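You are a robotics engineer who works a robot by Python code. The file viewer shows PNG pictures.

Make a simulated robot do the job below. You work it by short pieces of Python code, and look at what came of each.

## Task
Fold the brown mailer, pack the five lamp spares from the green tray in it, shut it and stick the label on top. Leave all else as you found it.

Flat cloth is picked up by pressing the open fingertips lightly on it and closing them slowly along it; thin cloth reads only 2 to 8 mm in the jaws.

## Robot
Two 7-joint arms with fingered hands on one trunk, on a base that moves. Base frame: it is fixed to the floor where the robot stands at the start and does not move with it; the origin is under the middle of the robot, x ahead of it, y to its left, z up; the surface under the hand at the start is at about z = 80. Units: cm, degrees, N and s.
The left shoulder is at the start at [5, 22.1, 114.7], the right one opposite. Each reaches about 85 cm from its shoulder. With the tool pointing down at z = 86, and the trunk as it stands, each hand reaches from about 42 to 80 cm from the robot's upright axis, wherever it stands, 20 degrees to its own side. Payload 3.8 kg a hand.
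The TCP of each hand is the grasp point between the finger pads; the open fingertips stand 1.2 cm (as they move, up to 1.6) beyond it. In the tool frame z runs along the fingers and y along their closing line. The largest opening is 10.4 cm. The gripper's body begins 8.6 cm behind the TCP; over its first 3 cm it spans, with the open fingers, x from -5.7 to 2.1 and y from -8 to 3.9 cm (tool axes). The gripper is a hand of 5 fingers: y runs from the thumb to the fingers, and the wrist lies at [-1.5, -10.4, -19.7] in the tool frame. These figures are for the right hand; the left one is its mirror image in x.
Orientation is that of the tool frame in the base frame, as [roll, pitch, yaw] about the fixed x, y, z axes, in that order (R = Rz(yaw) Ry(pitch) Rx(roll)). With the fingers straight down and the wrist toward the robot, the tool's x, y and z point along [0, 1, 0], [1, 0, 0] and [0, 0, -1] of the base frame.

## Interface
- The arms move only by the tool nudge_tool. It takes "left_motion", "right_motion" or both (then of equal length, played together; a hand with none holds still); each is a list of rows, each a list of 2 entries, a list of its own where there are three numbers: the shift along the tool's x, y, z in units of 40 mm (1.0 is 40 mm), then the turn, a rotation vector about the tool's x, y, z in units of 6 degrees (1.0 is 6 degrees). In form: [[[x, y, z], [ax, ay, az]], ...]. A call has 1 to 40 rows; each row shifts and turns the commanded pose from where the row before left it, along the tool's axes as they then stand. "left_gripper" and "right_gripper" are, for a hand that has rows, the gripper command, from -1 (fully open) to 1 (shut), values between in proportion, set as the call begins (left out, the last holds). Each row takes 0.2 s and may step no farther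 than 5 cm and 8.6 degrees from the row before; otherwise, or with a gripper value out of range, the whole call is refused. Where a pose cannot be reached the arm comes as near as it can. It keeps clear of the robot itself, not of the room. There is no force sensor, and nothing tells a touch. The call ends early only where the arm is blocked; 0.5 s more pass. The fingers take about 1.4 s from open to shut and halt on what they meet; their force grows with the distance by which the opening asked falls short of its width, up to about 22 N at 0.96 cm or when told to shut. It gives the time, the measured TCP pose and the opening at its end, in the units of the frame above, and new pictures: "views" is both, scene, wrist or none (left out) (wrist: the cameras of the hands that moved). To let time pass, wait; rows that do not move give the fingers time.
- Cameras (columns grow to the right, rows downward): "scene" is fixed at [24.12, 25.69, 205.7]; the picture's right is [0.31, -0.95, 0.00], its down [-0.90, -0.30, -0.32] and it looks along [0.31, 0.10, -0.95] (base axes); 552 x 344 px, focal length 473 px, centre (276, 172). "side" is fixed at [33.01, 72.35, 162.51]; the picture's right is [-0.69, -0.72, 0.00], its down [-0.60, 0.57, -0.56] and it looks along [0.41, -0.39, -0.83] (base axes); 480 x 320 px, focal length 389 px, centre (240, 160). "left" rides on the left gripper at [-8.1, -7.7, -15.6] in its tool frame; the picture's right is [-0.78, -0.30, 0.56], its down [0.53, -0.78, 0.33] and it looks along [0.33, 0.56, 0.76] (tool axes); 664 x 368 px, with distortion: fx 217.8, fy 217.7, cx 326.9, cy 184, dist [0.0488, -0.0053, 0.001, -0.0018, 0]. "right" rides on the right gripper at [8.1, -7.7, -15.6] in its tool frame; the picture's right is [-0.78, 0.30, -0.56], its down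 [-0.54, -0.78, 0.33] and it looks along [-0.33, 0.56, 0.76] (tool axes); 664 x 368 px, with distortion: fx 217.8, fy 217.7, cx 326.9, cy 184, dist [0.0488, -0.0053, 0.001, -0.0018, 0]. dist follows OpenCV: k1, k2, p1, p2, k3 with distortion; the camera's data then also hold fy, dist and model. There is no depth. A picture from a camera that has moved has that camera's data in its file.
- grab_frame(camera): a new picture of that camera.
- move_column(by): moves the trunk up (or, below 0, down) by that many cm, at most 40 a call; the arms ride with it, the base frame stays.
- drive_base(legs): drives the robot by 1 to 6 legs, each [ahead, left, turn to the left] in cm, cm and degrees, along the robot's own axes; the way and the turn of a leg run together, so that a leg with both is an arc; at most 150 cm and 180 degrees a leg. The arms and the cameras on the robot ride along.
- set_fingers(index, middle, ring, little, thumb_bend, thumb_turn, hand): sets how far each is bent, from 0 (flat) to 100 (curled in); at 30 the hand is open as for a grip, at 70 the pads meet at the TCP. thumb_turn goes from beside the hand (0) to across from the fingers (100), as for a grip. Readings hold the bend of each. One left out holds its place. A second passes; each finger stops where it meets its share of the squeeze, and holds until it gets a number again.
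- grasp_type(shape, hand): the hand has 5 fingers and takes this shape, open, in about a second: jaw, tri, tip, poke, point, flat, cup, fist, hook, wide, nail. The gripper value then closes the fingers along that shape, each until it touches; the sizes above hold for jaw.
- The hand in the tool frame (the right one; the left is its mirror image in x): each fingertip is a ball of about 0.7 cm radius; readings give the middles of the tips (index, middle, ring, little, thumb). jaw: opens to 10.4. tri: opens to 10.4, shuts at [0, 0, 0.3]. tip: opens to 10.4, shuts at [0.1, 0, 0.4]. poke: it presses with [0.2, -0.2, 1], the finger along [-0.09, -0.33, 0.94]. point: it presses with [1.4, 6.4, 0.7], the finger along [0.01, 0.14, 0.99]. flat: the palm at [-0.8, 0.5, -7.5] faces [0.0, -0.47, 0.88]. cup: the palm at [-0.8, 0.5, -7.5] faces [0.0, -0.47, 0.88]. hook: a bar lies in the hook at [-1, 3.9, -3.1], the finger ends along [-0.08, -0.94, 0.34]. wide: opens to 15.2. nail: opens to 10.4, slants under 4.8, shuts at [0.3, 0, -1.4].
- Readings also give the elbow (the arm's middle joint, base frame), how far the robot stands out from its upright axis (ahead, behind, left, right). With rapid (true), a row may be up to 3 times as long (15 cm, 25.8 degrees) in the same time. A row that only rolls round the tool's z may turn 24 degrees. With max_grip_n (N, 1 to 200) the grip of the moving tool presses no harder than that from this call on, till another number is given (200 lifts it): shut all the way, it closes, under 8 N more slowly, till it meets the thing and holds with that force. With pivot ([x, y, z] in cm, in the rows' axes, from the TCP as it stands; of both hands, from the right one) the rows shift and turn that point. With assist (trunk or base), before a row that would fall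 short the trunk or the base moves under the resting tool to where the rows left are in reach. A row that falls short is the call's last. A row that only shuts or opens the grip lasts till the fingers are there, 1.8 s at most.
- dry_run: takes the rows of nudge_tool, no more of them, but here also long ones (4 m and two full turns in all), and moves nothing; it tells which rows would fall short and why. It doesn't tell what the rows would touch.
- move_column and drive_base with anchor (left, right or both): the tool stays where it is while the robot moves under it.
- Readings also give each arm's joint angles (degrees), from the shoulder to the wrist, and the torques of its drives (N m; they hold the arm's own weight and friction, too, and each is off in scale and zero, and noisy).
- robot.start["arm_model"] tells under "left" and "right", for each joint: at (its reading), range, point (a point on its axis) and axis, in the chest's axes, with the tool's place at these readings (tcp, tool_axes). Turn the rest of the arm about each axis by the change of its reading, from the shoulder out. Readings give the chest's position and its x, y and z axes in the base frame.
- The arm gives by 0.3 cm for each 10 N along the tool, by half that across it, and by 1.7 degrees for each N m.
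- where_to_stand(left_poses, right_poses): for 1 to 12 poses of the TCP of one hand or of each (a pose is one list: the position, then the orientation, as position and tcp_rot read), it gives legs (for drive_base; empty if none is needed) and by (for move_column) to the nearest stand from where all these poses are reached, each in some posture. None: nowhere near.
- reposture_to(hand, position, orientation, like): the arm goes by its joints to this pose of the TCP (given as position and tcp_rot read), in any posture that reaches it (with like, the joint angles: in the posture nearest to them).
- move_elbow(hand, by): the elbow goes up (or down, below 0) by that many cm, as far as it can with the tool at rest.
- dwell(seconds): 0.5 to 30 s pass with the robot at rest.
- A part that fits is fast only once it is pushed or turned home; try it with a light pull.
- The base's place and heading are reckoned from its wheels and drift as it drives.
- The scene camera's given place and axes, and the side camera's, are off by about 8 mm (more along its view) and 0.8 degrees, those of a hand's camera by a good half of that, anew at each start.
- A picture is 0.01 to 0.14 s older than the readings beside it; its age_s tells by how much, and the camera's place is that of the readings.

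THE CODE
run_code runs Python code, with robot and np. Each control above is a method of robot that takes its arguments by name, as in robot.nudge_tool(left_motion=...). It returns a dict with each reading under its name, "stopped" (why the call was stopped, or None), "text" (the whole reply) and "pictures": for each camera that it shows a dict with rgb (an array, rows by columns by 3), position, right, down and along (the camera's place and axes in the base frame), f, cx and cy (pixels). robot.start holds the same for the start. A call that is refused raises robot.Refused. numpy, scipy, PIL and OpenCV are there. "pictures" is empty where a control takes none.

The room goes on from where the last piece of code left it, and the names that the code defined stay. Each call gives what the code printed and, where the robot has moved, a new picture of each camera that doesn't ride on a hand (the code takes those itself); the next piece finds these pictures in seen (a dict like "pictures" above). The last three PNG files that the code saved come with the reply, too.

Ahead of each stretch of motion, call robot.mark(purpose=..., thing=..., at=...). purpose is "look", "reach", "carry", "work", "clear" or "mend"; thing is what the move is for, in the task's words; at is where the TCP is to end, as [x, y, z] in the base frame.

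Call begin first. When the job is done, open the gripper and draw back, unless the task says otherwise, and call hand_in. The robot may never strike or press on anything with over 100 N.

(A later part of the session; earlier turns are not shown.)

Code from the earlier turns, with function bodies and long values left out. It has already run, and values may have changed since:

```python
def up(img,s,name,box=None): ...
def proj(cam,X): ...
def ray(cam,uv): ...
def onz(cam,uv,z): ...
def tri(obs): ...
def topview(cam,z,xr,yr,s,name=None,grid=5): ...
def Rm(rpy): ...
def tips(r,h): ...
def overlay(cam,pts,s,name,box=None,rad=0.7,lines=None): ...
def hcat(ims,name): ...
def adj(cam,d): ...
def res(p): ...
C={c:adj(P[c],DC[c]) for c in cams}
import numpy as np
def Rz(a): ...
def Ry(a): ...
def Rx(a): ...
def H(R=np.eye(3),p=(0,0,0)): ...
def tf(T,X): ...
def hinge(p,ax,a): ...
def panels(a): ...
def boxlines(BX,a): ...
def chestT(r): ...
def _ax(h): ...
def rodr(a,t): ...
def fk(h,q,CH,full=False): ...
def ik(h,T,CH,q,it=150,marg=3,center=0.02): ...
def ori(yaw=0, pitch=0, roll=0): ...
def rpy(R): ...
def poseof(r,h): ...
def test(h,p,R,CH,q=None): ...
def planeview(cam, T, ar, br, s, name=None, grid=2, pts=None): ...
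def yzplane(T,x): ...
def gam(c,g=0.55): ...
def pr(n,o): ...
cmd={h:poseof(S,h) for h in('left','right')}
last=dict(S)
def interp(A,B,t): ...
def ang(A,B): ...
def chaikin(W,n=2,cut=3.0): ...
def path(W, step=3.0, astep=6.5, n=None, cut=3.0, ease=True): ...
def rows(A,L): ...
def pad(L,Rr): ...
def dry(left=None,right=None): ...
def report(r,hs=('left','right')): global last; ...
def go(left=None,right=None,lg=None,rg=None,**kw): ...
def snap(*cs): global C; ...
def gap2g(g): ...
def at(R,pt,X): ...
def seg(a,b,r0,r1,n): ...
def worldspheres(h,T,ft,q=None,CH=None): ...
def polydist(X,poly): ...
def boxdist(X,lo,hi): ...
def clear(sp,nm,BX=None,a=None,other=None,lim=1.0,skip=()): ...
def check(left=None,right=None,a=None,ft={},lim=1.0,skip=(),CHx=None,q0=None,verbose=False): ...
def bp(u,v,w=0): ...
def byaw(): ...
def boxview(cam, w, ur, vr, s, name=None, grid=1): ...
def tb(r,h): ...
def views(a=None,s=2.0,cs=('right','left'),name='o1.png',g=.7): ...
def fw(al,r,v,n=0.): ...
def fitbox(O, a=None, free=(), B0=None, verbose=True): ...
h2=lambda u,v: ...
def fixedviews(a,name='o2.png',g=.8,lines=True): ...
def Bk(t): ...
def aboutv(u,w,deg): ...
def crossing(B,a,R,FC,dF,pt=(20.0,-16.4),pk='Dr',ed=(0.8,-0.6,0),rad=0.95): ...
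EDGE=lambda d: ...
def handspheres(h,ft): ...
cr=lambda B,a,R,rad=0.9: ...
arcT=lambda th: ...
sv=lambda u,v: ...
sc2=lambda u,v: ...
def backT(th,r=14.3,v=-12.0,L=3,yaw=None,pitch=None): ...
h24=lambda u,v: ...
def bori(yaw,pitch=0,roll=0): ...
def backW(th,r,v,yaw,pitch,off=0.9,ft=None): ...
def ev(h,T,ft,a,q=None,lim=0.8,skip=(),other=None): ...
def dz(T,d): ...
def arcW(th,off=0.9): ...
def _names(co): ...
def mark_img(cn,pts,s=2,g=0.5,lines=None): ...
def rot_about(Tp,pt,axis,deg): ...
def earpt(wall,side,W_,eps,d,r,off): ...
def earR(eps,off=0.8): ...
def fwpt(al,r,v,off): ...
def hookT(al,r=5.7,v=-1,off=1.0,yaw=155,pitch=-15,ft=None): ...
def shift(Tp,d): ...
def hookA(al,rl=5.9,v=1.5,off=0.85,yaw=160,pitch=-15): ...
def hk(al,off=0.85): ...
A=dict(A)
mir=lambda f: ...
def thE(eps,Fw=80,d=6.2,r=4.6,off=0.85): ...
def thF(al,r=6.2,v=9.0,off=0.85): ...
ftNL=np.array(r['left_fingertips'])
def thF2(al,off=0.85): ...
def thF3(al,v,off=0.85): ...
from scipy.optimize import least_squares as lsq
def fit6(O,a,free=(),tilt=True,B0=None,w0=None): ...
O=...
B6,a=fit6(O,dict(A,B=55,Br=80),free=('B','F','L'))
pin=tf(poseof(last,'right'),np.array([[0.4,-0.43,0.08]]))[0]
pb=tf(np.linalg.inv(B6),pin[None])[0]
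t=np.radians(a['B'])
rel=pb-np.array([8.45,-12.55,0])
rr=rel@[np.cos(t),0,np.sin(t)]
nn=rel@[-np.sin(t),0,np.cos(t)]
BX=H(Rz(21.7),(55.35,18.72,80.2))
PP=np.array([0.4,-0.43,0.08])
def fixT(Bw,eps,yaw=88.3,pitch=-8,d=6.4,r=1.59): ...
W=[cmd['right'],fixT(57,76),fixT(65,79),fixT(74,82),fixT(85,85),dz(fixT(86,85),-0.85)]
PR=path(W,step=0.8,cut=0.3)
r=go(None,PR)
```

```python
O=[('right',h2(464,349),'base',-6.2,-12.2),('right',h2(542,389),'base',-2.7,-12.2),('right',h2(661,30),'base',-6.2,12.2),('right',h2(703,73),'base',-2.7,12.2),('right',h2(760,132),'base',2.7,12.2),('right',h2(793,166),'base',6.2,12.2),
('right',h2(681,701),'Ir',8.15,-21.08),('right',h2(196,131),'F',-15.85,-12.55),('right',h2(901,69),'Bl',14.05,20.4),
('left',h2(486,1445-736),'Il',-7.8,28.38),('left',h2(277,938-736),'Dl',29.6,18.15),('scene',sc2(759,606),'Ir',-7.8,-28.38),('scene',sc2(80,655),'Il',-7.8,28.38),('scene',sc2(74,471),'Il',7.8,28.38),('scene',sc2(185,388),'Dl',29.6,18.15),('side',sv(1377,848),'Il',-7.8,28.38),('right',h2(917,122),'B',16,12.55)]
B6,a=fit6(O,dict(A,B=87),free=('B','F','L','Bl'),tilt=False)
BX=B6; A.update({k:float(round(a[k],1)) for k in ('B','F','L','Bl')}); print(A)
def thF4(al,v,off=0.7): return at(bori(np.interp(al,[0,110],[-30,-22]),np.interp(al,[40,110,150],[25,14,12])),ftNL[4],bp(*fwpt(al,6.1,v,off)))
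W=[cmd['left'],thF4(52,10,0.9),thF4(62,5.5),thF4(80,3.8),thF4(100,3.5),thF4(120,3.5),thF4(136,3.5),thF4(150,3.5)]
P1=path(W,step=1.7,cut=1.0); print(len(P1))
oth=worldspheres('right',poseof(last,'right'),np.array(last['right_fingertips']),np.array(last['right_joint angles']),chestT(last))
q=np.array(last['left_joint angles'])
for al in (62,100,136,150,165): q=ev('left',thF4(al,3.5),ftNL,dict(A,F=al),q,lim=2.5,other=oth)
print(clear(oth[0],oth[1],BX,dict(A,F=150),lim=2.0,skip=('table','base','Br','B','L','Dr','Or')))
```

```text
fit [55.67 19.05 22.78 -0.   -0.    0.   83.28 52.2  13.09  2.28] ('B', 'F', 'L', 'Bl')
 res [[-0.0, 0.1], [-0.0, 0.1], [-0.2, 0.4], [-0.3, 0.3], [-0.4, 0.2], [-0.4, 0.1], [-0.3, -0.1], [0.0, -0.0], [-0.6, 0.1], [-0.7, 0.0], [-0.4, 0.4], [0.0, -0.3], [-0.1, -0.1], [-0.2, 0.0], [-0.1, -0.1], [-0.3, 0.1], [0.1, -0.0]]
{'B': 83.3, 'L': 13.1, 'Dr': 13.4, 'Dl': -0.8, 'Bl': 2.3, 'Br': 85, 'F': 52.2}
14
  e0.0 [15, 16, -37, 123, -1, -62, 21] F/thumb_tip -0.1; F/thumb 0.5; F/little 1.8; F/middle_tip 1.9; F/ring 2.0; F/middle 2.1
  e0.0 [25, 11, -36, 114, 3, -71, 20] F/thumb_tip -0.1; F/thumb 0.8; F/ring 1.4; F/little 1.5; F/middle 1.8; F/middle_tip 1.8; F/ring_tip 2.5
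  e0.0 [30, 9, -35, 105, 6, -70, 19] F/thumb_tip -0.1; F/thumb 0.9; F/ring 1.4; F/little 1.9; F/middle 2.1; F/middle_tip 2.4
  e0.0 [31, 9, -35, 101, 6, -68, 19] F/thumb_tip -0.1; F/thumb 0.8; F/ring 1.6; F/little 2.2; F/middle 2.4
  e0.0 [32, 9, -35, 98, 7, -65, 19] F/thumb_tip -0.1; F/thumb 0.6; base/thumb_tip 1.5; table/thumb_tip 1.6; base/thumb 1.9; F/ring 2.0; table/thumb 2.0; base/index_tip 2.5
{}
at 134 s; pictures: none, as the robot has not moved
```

```python
BX=H(Rz(22.6),(55.45,18.95,80.2)); A.update(B=86,L=8,Bl=-2)
W=[cmd['left'],thF4(52,10,0.9),thF4(62,5.5),thF4(80,3.8),thF4(100,3.5),thF4(120,3.5),thF4(136,3.5),thF4(150,3.5)]
P1=path(W,step=1.7,cut=1.0)
robot.mark(purpose='work',thing='brown mailer: front wall',at=np.round(P1[-1][:3,3],1).tolist())
r=go(P1,None)
print(np.round(tb(r,'left'),1).tolist(),r['left_bend'])
a=dict(A,F=148)
snap('scene','side','left','right'); views(a); fixedviews(a)
```

```text
>> None ["left joints allow a turn about the tool's z of: [150.0, -70.0]"]
left [53.64, 21.0, 83.48] [167.6, 0.5, 90.7] off [-0.32  0.07  0.61] 0.6 gap 4.05 q [34, 13, -39, 102, 9, -68, 24]
right [62.86, 8.19, 82.11] [-173.1, 1.0, -160.8] off [0.39 0.29 0.71] 1.7 gap 0.07 q [76, 33, -72, 61, 98, -72, -67]
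[[1.2, 1.7, 5.3], [-1.8, 4.0, 7.8], [-1.7, 5.6, 8.4], [-1.4, 6.7, 9.0], [-3.7, 3.7, 4.2]] [65.0, 93.0, 95.0, 96.0, 44.0, 100.0]
at 137 s; pictures: scene, side, o1.png, o2.png
```

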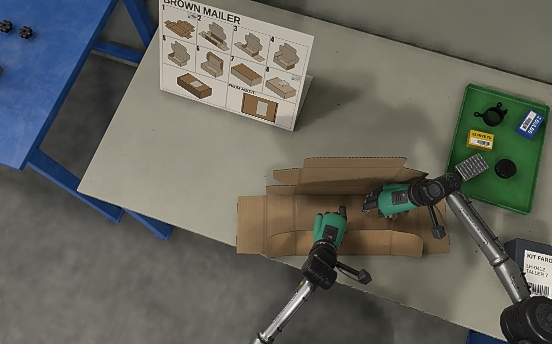

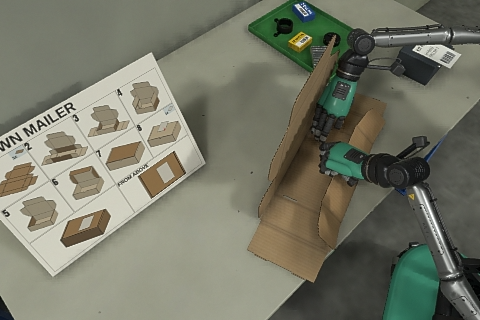

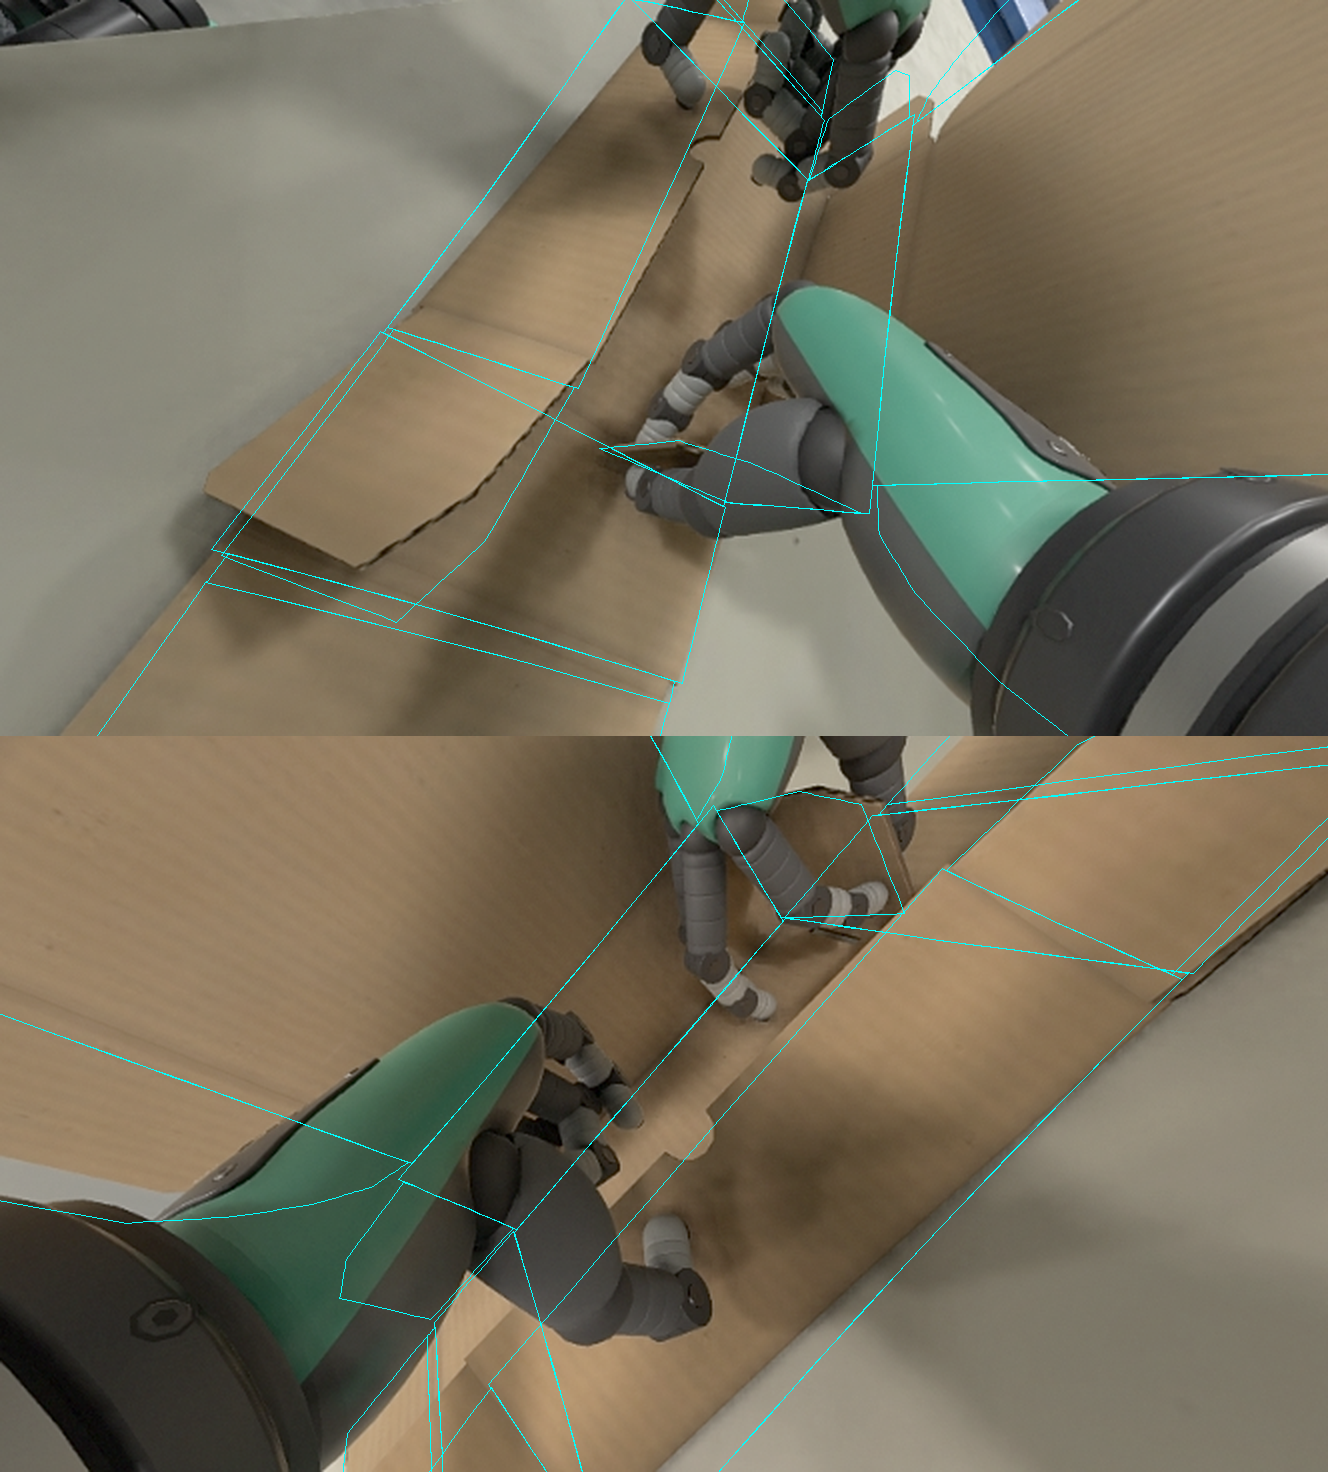

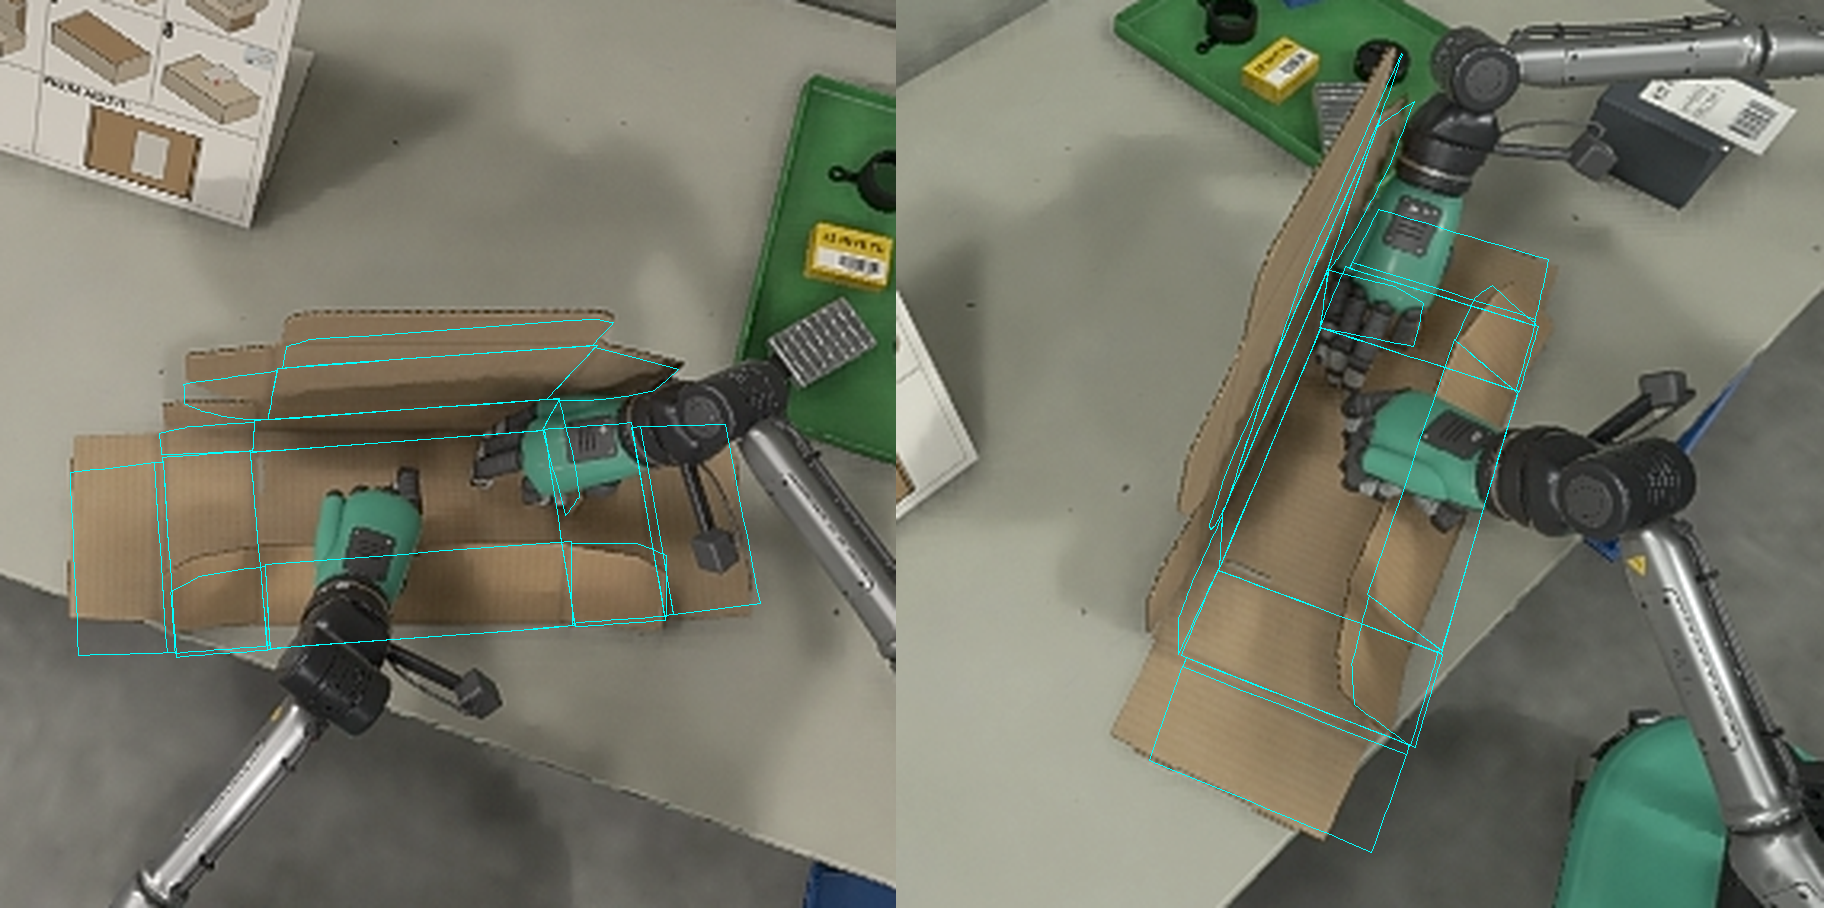

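```python
O=[('scene',sc2(750,616),'Ir',-7.8,-28.38),('scene',sc2(70,617),'Il',-7.8,28.38),('scene',sc2(76,436),'Il',7.8,28.38),('scene',sc2(187,353),'Dl',29.6,18.15),('side',sv(1323,838),'Il',-7.8,28.38),('side',sv(1112,734),'Il',7.8,28.38),('side',sv(1557,267),'Ir',-7.8,-28.38),
('right',h2(668,700),'Ir',8.15,-21.08),('right',h2(593,362),'F',-15.85,-12.55),('right',h2(420,308),'base',-8.45,-12.55),('right',h2(207,490),'Fr',-8.7,-20.4),('right',h2(360,569),'Fr',-14.05,-20.4),('right',h2(936,139),'B',16,12.55),('right',h2(921,96),'Bl',14.05,20.4),
('left',h2(946,864-736),'F',-15.85,-12.55),('left',h2(1152,1002-736),'base',-8.45,-12.55),('left',h2(467,1362-736),'F',-15.85,12.55)]
B6,a=fit6(O,dict(A,F=145,Fr=-12),free=('B','F','L','Fr'),tilt=False)
BX=B6; print(a)
r=robot.dwell(seconds=25); report(r)
```

```text
fit [ 56.3   19.79  18.55   0.     0.    -0.    85.23 140.05   9.04  -8.18] ('B', 'F', 'L', 'Fr')
 res [[-0.0, -0.0], [-0.2, 0.1], [-0.3, 0.1], [-0.1, 0.0], [-0.1, 0.3], [-0.2, 0.3], [-0.0, 0.2], [-0.3, 0.2], [-0.2, -0.0], [-0.4, 0.0], [-0.2, 0.4], [0.0, 0.2], [-0.3, 0.1], [-0.6, 0.2], [-0.5, 0.0], [-0.5, 0.2], [-0.6, -0.1]]
{'B': np.float64(85.22692535604523), 'L': np.float64(9.04491859308149), 'Dr': 13.4, 'Dl': -0.8, 'Bl': -2, 'Br': 85, 'F': np.float64(140.04559823864594), 'Fr': np.float64(-8.179497088394912)}
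left [53.77, 21.02, 83.55] [167.6, 0.5, 90.7] off [-0.19  0.09  0.68] 0.6 gap 4.06 q [34, 13, -39, 102, 10, -68, 24]
right [62.87, 8.14, 82.12] [-173.1, 0.9, -160.8] off [0.4  0.24 0.72] 1.6 gap 0.03 q [76, 33, -72, 61, 98, -72, -67]
at 162 s; pictures: scene, side
```

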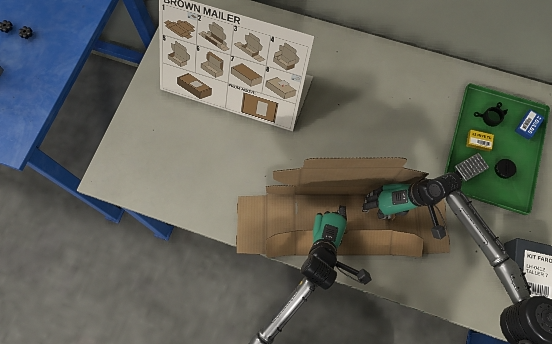

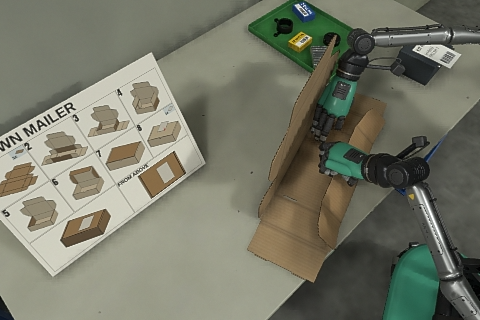

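```python
print(np.round(tb(last,'left'),1).tolist())
P2=path([cmd['left']]+[thF4(al,v_,0.8) for al,v_ in ((135,3.2),(120,3.5),(105,4),(92,4.5),(82,5),(72,5.5),(62,6))],step=1.2,cut=0.6); print(len(P2))
r=go(P2,None)
A.update(B=85.5,L=9,F=76,Fl=-4,Fr=-4)
snap('scene','side','left','right'); views(A); fixedviews(A)
```

```text
[[0.2, 1.2, 5.3], [-3.0, 3.3, 7.8], [-3.0, 4.9, 8.5], [-2.8, 6.1, 9.1], [-5.0, 2.6, 4.3]]
10
>> None ["left joints allow a turn about the tool's z of: [230.0, -70.0]"]
left [46.23, 21.53, 84.66] [158.8, 0.1, 83.3] off [ 0.03  0.19 -0.09] 0.4 gap 4.03 q [19, 28, -36, 123, 12, -57, 21]
right [62.64, 8.08, 82.06] [-173.1, 0.8, -160.6] off [0.17 0.18 0.66] 1.5 gap 0.03 q [76, 33, -72, 61, 98, -72, -67]
at 164 s; pictures: scene, side, o1.png, o2.png
```

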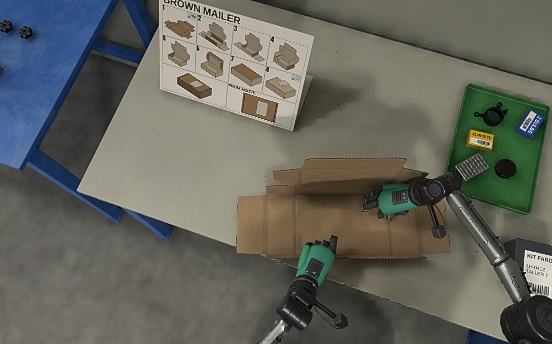

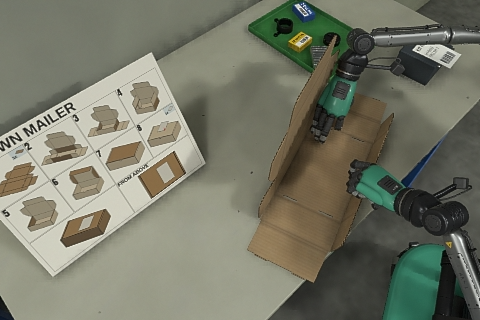

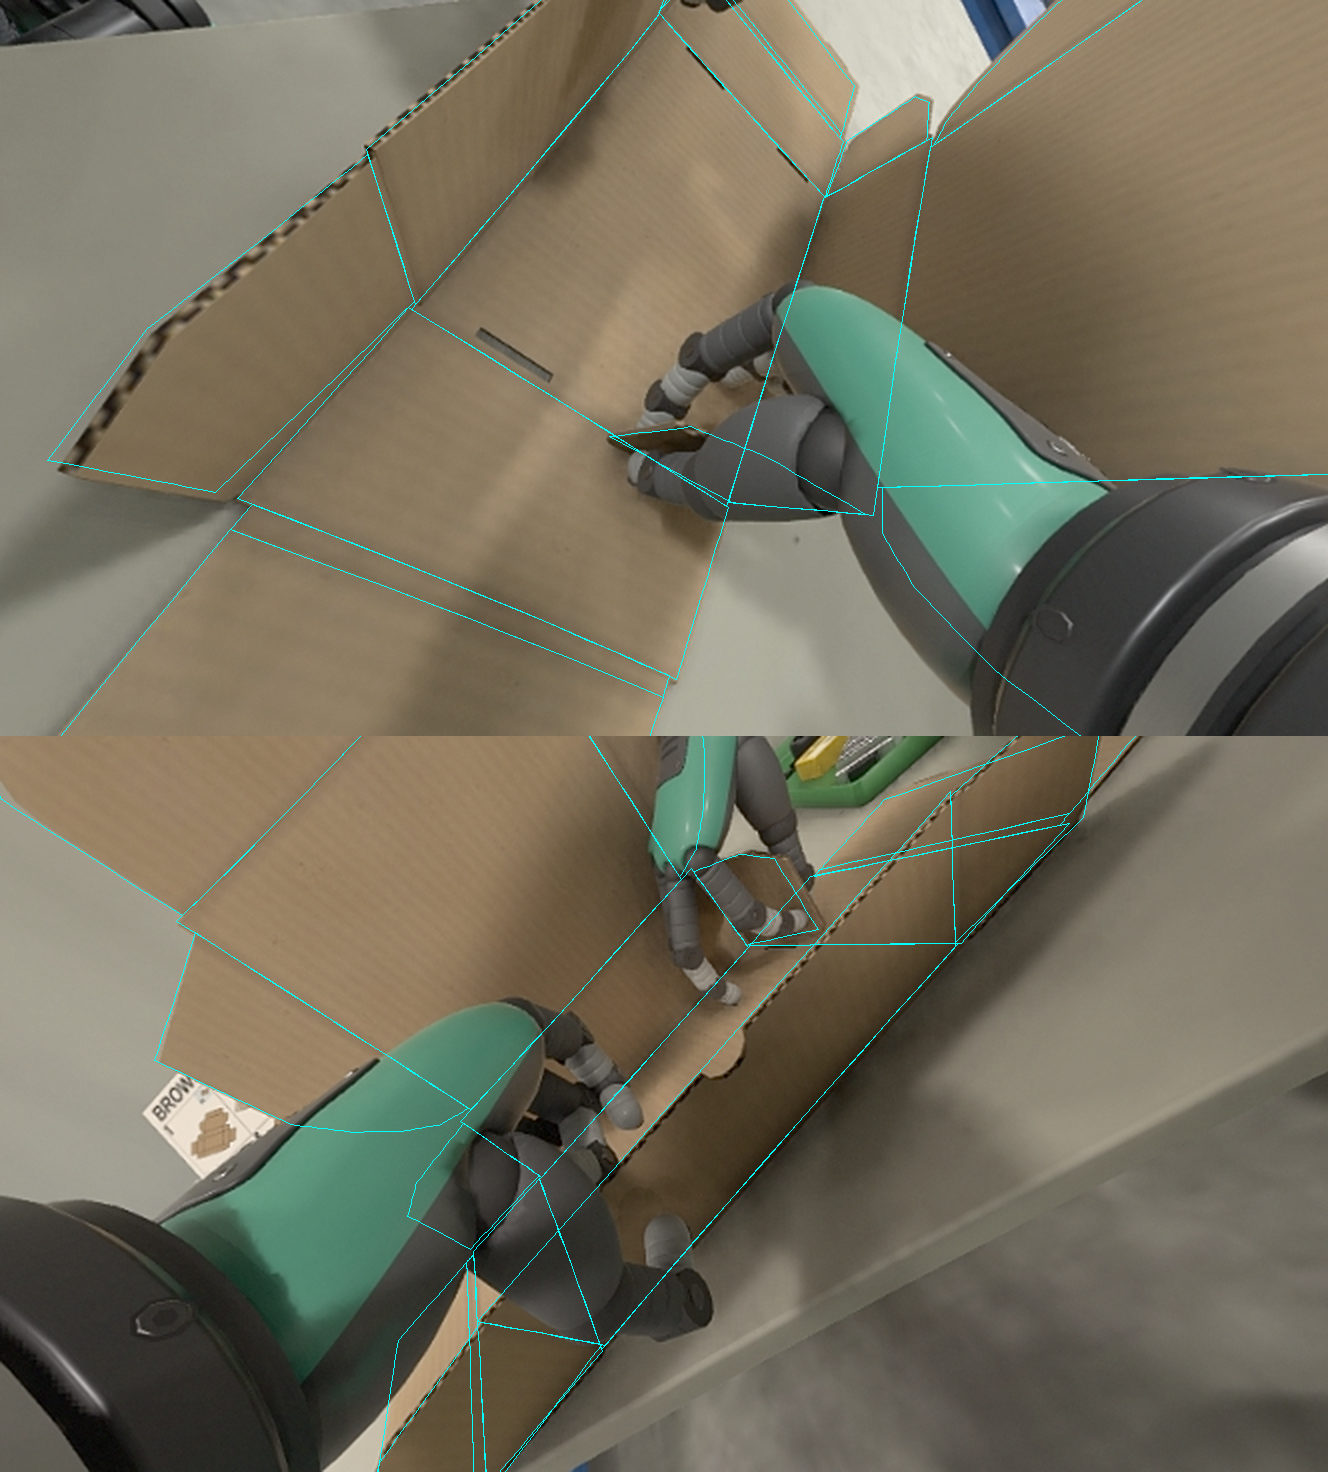

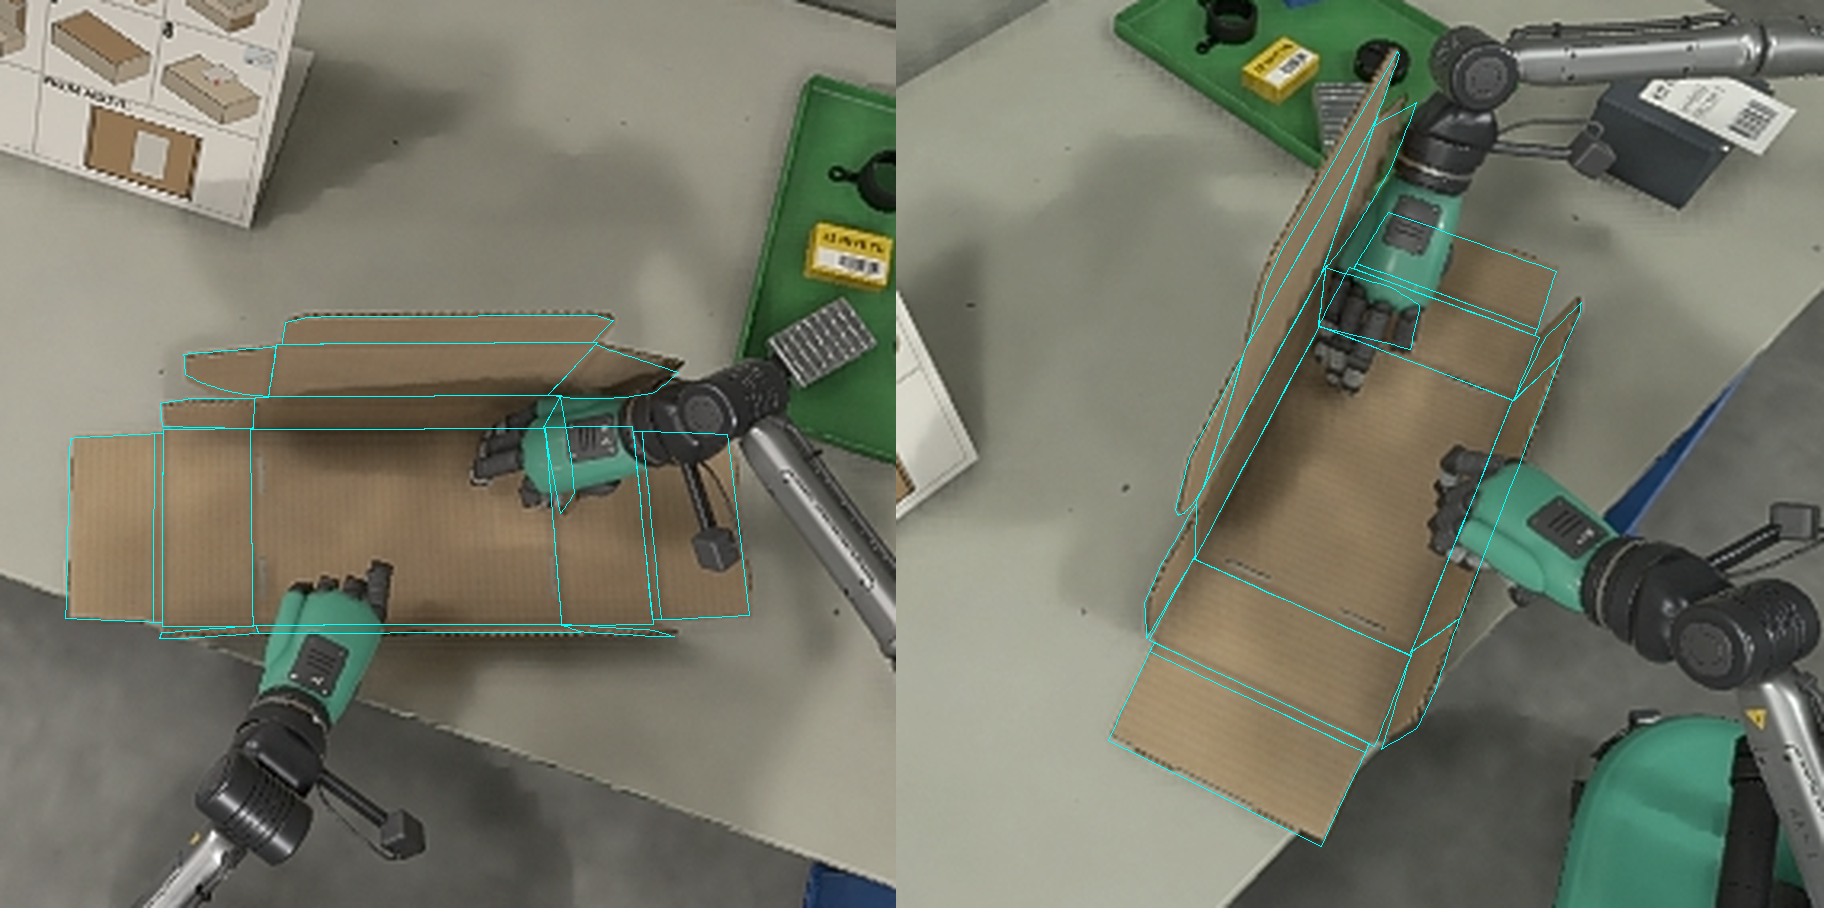

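```python
A.update(B=85.5,L=9,F=76,Fl=-3,Fr=-2)
Lw0=H(bori(-30,-8),bp(-18.0,22,6.0))
cL=cmd['left']
W=[cL,shift(cL,(-0.8,1.0,2.8)),H(bori(-29,5),bp(-14.0,14,8.5)),Lw0]
PL=path(W,step=3.0,cut=1.5); check(PL,None,A,lim=1.5,skip=('table','base','Br','B','L','Dr','Or'))
d=robot.dry_run(left_motion=rows(cL,PL)); print(d['text'][:200])
```

```text
rows 10 ik err {'left': np.float64(0.0), 'right': np.float64(0.0)} end q {'left': [18, 56, -16, 131, 55, -80, 10], 'right': [75, 32, -71, 61, 97, -74, -67]}
  l F/ring 0.55@0; l F/little 1.10@0; l F/middle 1.32@0
every row is in reach
left fingertips at the last pose, as now bent (base frame): [[34.9, 34.3, 87.2], [32.5, 35.8, 90.9], [32.7, 37.4, 91.8], [32.9, 38.5, 92.5], [29.5, 35.2, 88.1]]
at 164 s; pictures: scene, side
```

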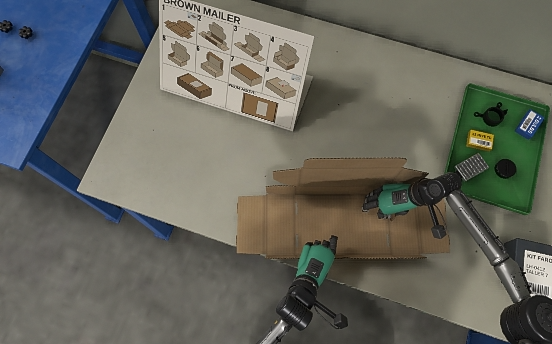

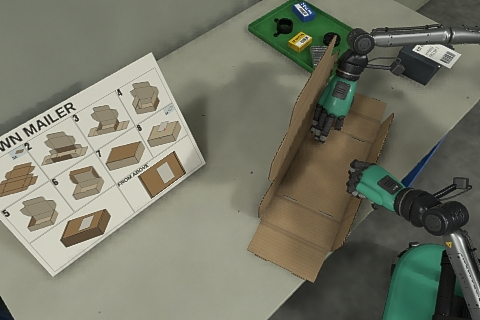

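```python
import inspect
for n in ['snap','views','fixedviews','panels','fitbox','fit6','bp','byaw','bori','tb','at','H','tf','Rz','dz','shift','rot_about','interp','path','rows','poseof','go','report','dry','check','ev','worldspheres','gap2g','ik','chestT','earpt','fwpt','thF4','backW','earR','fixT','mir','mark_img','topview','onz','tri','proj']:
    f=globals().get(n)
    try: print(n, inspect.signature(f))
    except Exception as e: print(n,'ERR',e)
print(BX,A)
print({k:(v if k not in('text','pictures') else '...') for k,v in last.items()})
views(A); fixedviews(A)
```

```text
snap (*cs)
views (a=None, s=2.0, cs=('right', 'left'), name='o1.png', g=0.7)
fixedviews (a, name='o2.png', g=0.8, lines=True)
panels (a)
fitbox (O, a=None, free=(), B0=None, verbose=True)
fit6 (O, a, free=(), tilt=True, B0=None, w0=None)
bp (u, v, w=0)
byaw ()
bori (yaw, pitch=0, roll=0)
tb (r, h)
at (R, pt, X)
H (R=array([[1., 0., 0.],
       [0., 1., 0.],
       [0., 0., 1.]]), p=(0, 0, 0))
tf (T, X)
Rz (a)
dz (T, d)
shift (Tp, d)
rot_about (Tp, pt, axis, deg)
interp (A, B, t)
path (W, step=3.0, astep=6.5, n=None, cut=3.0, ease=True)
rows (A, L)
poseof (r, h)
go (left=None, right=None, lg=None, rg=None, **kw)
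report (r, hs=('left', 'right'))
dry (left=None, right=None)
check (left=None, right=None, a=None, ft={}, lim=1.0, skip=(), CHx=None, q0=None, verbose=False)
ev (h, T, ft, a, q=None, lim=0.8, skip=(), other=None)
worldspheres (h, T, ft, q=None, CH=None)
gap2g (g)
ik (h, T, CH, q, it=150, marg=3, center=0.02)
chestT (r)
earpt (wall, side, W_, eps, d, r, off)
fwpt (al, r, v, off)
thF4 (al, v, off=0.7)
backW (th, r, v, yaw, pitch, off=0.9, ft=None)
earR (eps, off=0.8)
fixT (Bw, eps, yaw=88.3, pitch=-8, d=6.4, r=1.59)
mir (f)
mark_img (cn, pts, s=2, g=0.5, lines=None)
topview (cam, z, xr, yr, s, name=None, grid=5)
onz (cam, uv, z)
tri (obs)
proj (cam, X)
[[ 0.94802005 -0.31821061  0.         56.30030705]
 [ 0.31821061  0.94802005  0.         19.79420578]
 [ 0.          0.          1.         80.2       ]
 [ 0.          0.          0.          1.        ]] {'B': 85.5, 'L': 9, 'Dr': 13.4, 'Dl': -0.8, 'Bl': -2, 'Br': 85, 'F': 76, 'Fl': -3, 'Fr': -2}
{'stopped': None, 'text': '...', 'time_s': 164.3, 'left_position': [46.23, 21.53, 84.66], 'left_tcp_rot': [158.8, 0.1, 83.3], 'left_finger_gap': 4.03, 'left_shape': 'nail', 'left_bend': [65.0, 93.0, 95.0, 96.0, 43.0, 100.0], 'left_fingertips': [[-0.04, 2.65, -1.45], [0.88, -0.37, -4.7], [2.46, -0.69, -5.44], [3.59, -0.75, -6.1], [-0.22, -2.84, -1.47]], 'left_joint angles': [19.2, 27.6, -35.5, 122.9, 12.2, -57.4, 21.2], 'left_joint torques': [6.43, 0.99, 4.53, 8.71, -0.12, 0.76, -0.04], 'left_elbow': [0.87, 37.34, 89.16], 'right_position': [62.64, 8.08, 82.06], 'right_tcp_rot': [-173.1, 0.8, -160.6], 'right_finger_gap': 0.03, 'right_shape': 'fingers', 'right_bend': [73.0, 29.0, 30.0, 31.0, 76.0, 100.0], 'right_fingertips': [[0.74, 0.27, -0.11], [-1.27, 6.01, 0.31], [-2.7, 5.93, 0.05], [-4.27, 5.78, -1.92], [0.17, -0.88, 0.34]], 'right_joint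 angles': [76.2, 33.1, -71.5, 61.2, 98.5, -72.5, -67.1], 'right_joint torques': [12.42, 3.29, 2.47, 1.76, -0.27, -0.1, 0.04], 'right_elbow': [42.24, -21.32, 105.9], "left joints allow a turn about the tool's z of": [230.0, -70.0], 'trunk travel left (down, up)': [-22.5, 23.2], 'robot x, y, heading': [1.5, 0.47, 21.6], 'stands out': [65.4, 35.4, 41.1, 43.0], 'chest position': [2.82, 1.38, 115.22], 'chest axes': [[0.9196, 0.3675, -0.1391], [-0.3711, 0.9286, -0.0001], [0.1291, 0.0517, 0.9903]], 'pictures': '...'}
at 164 s; pictures: o1.png, o2.png
```

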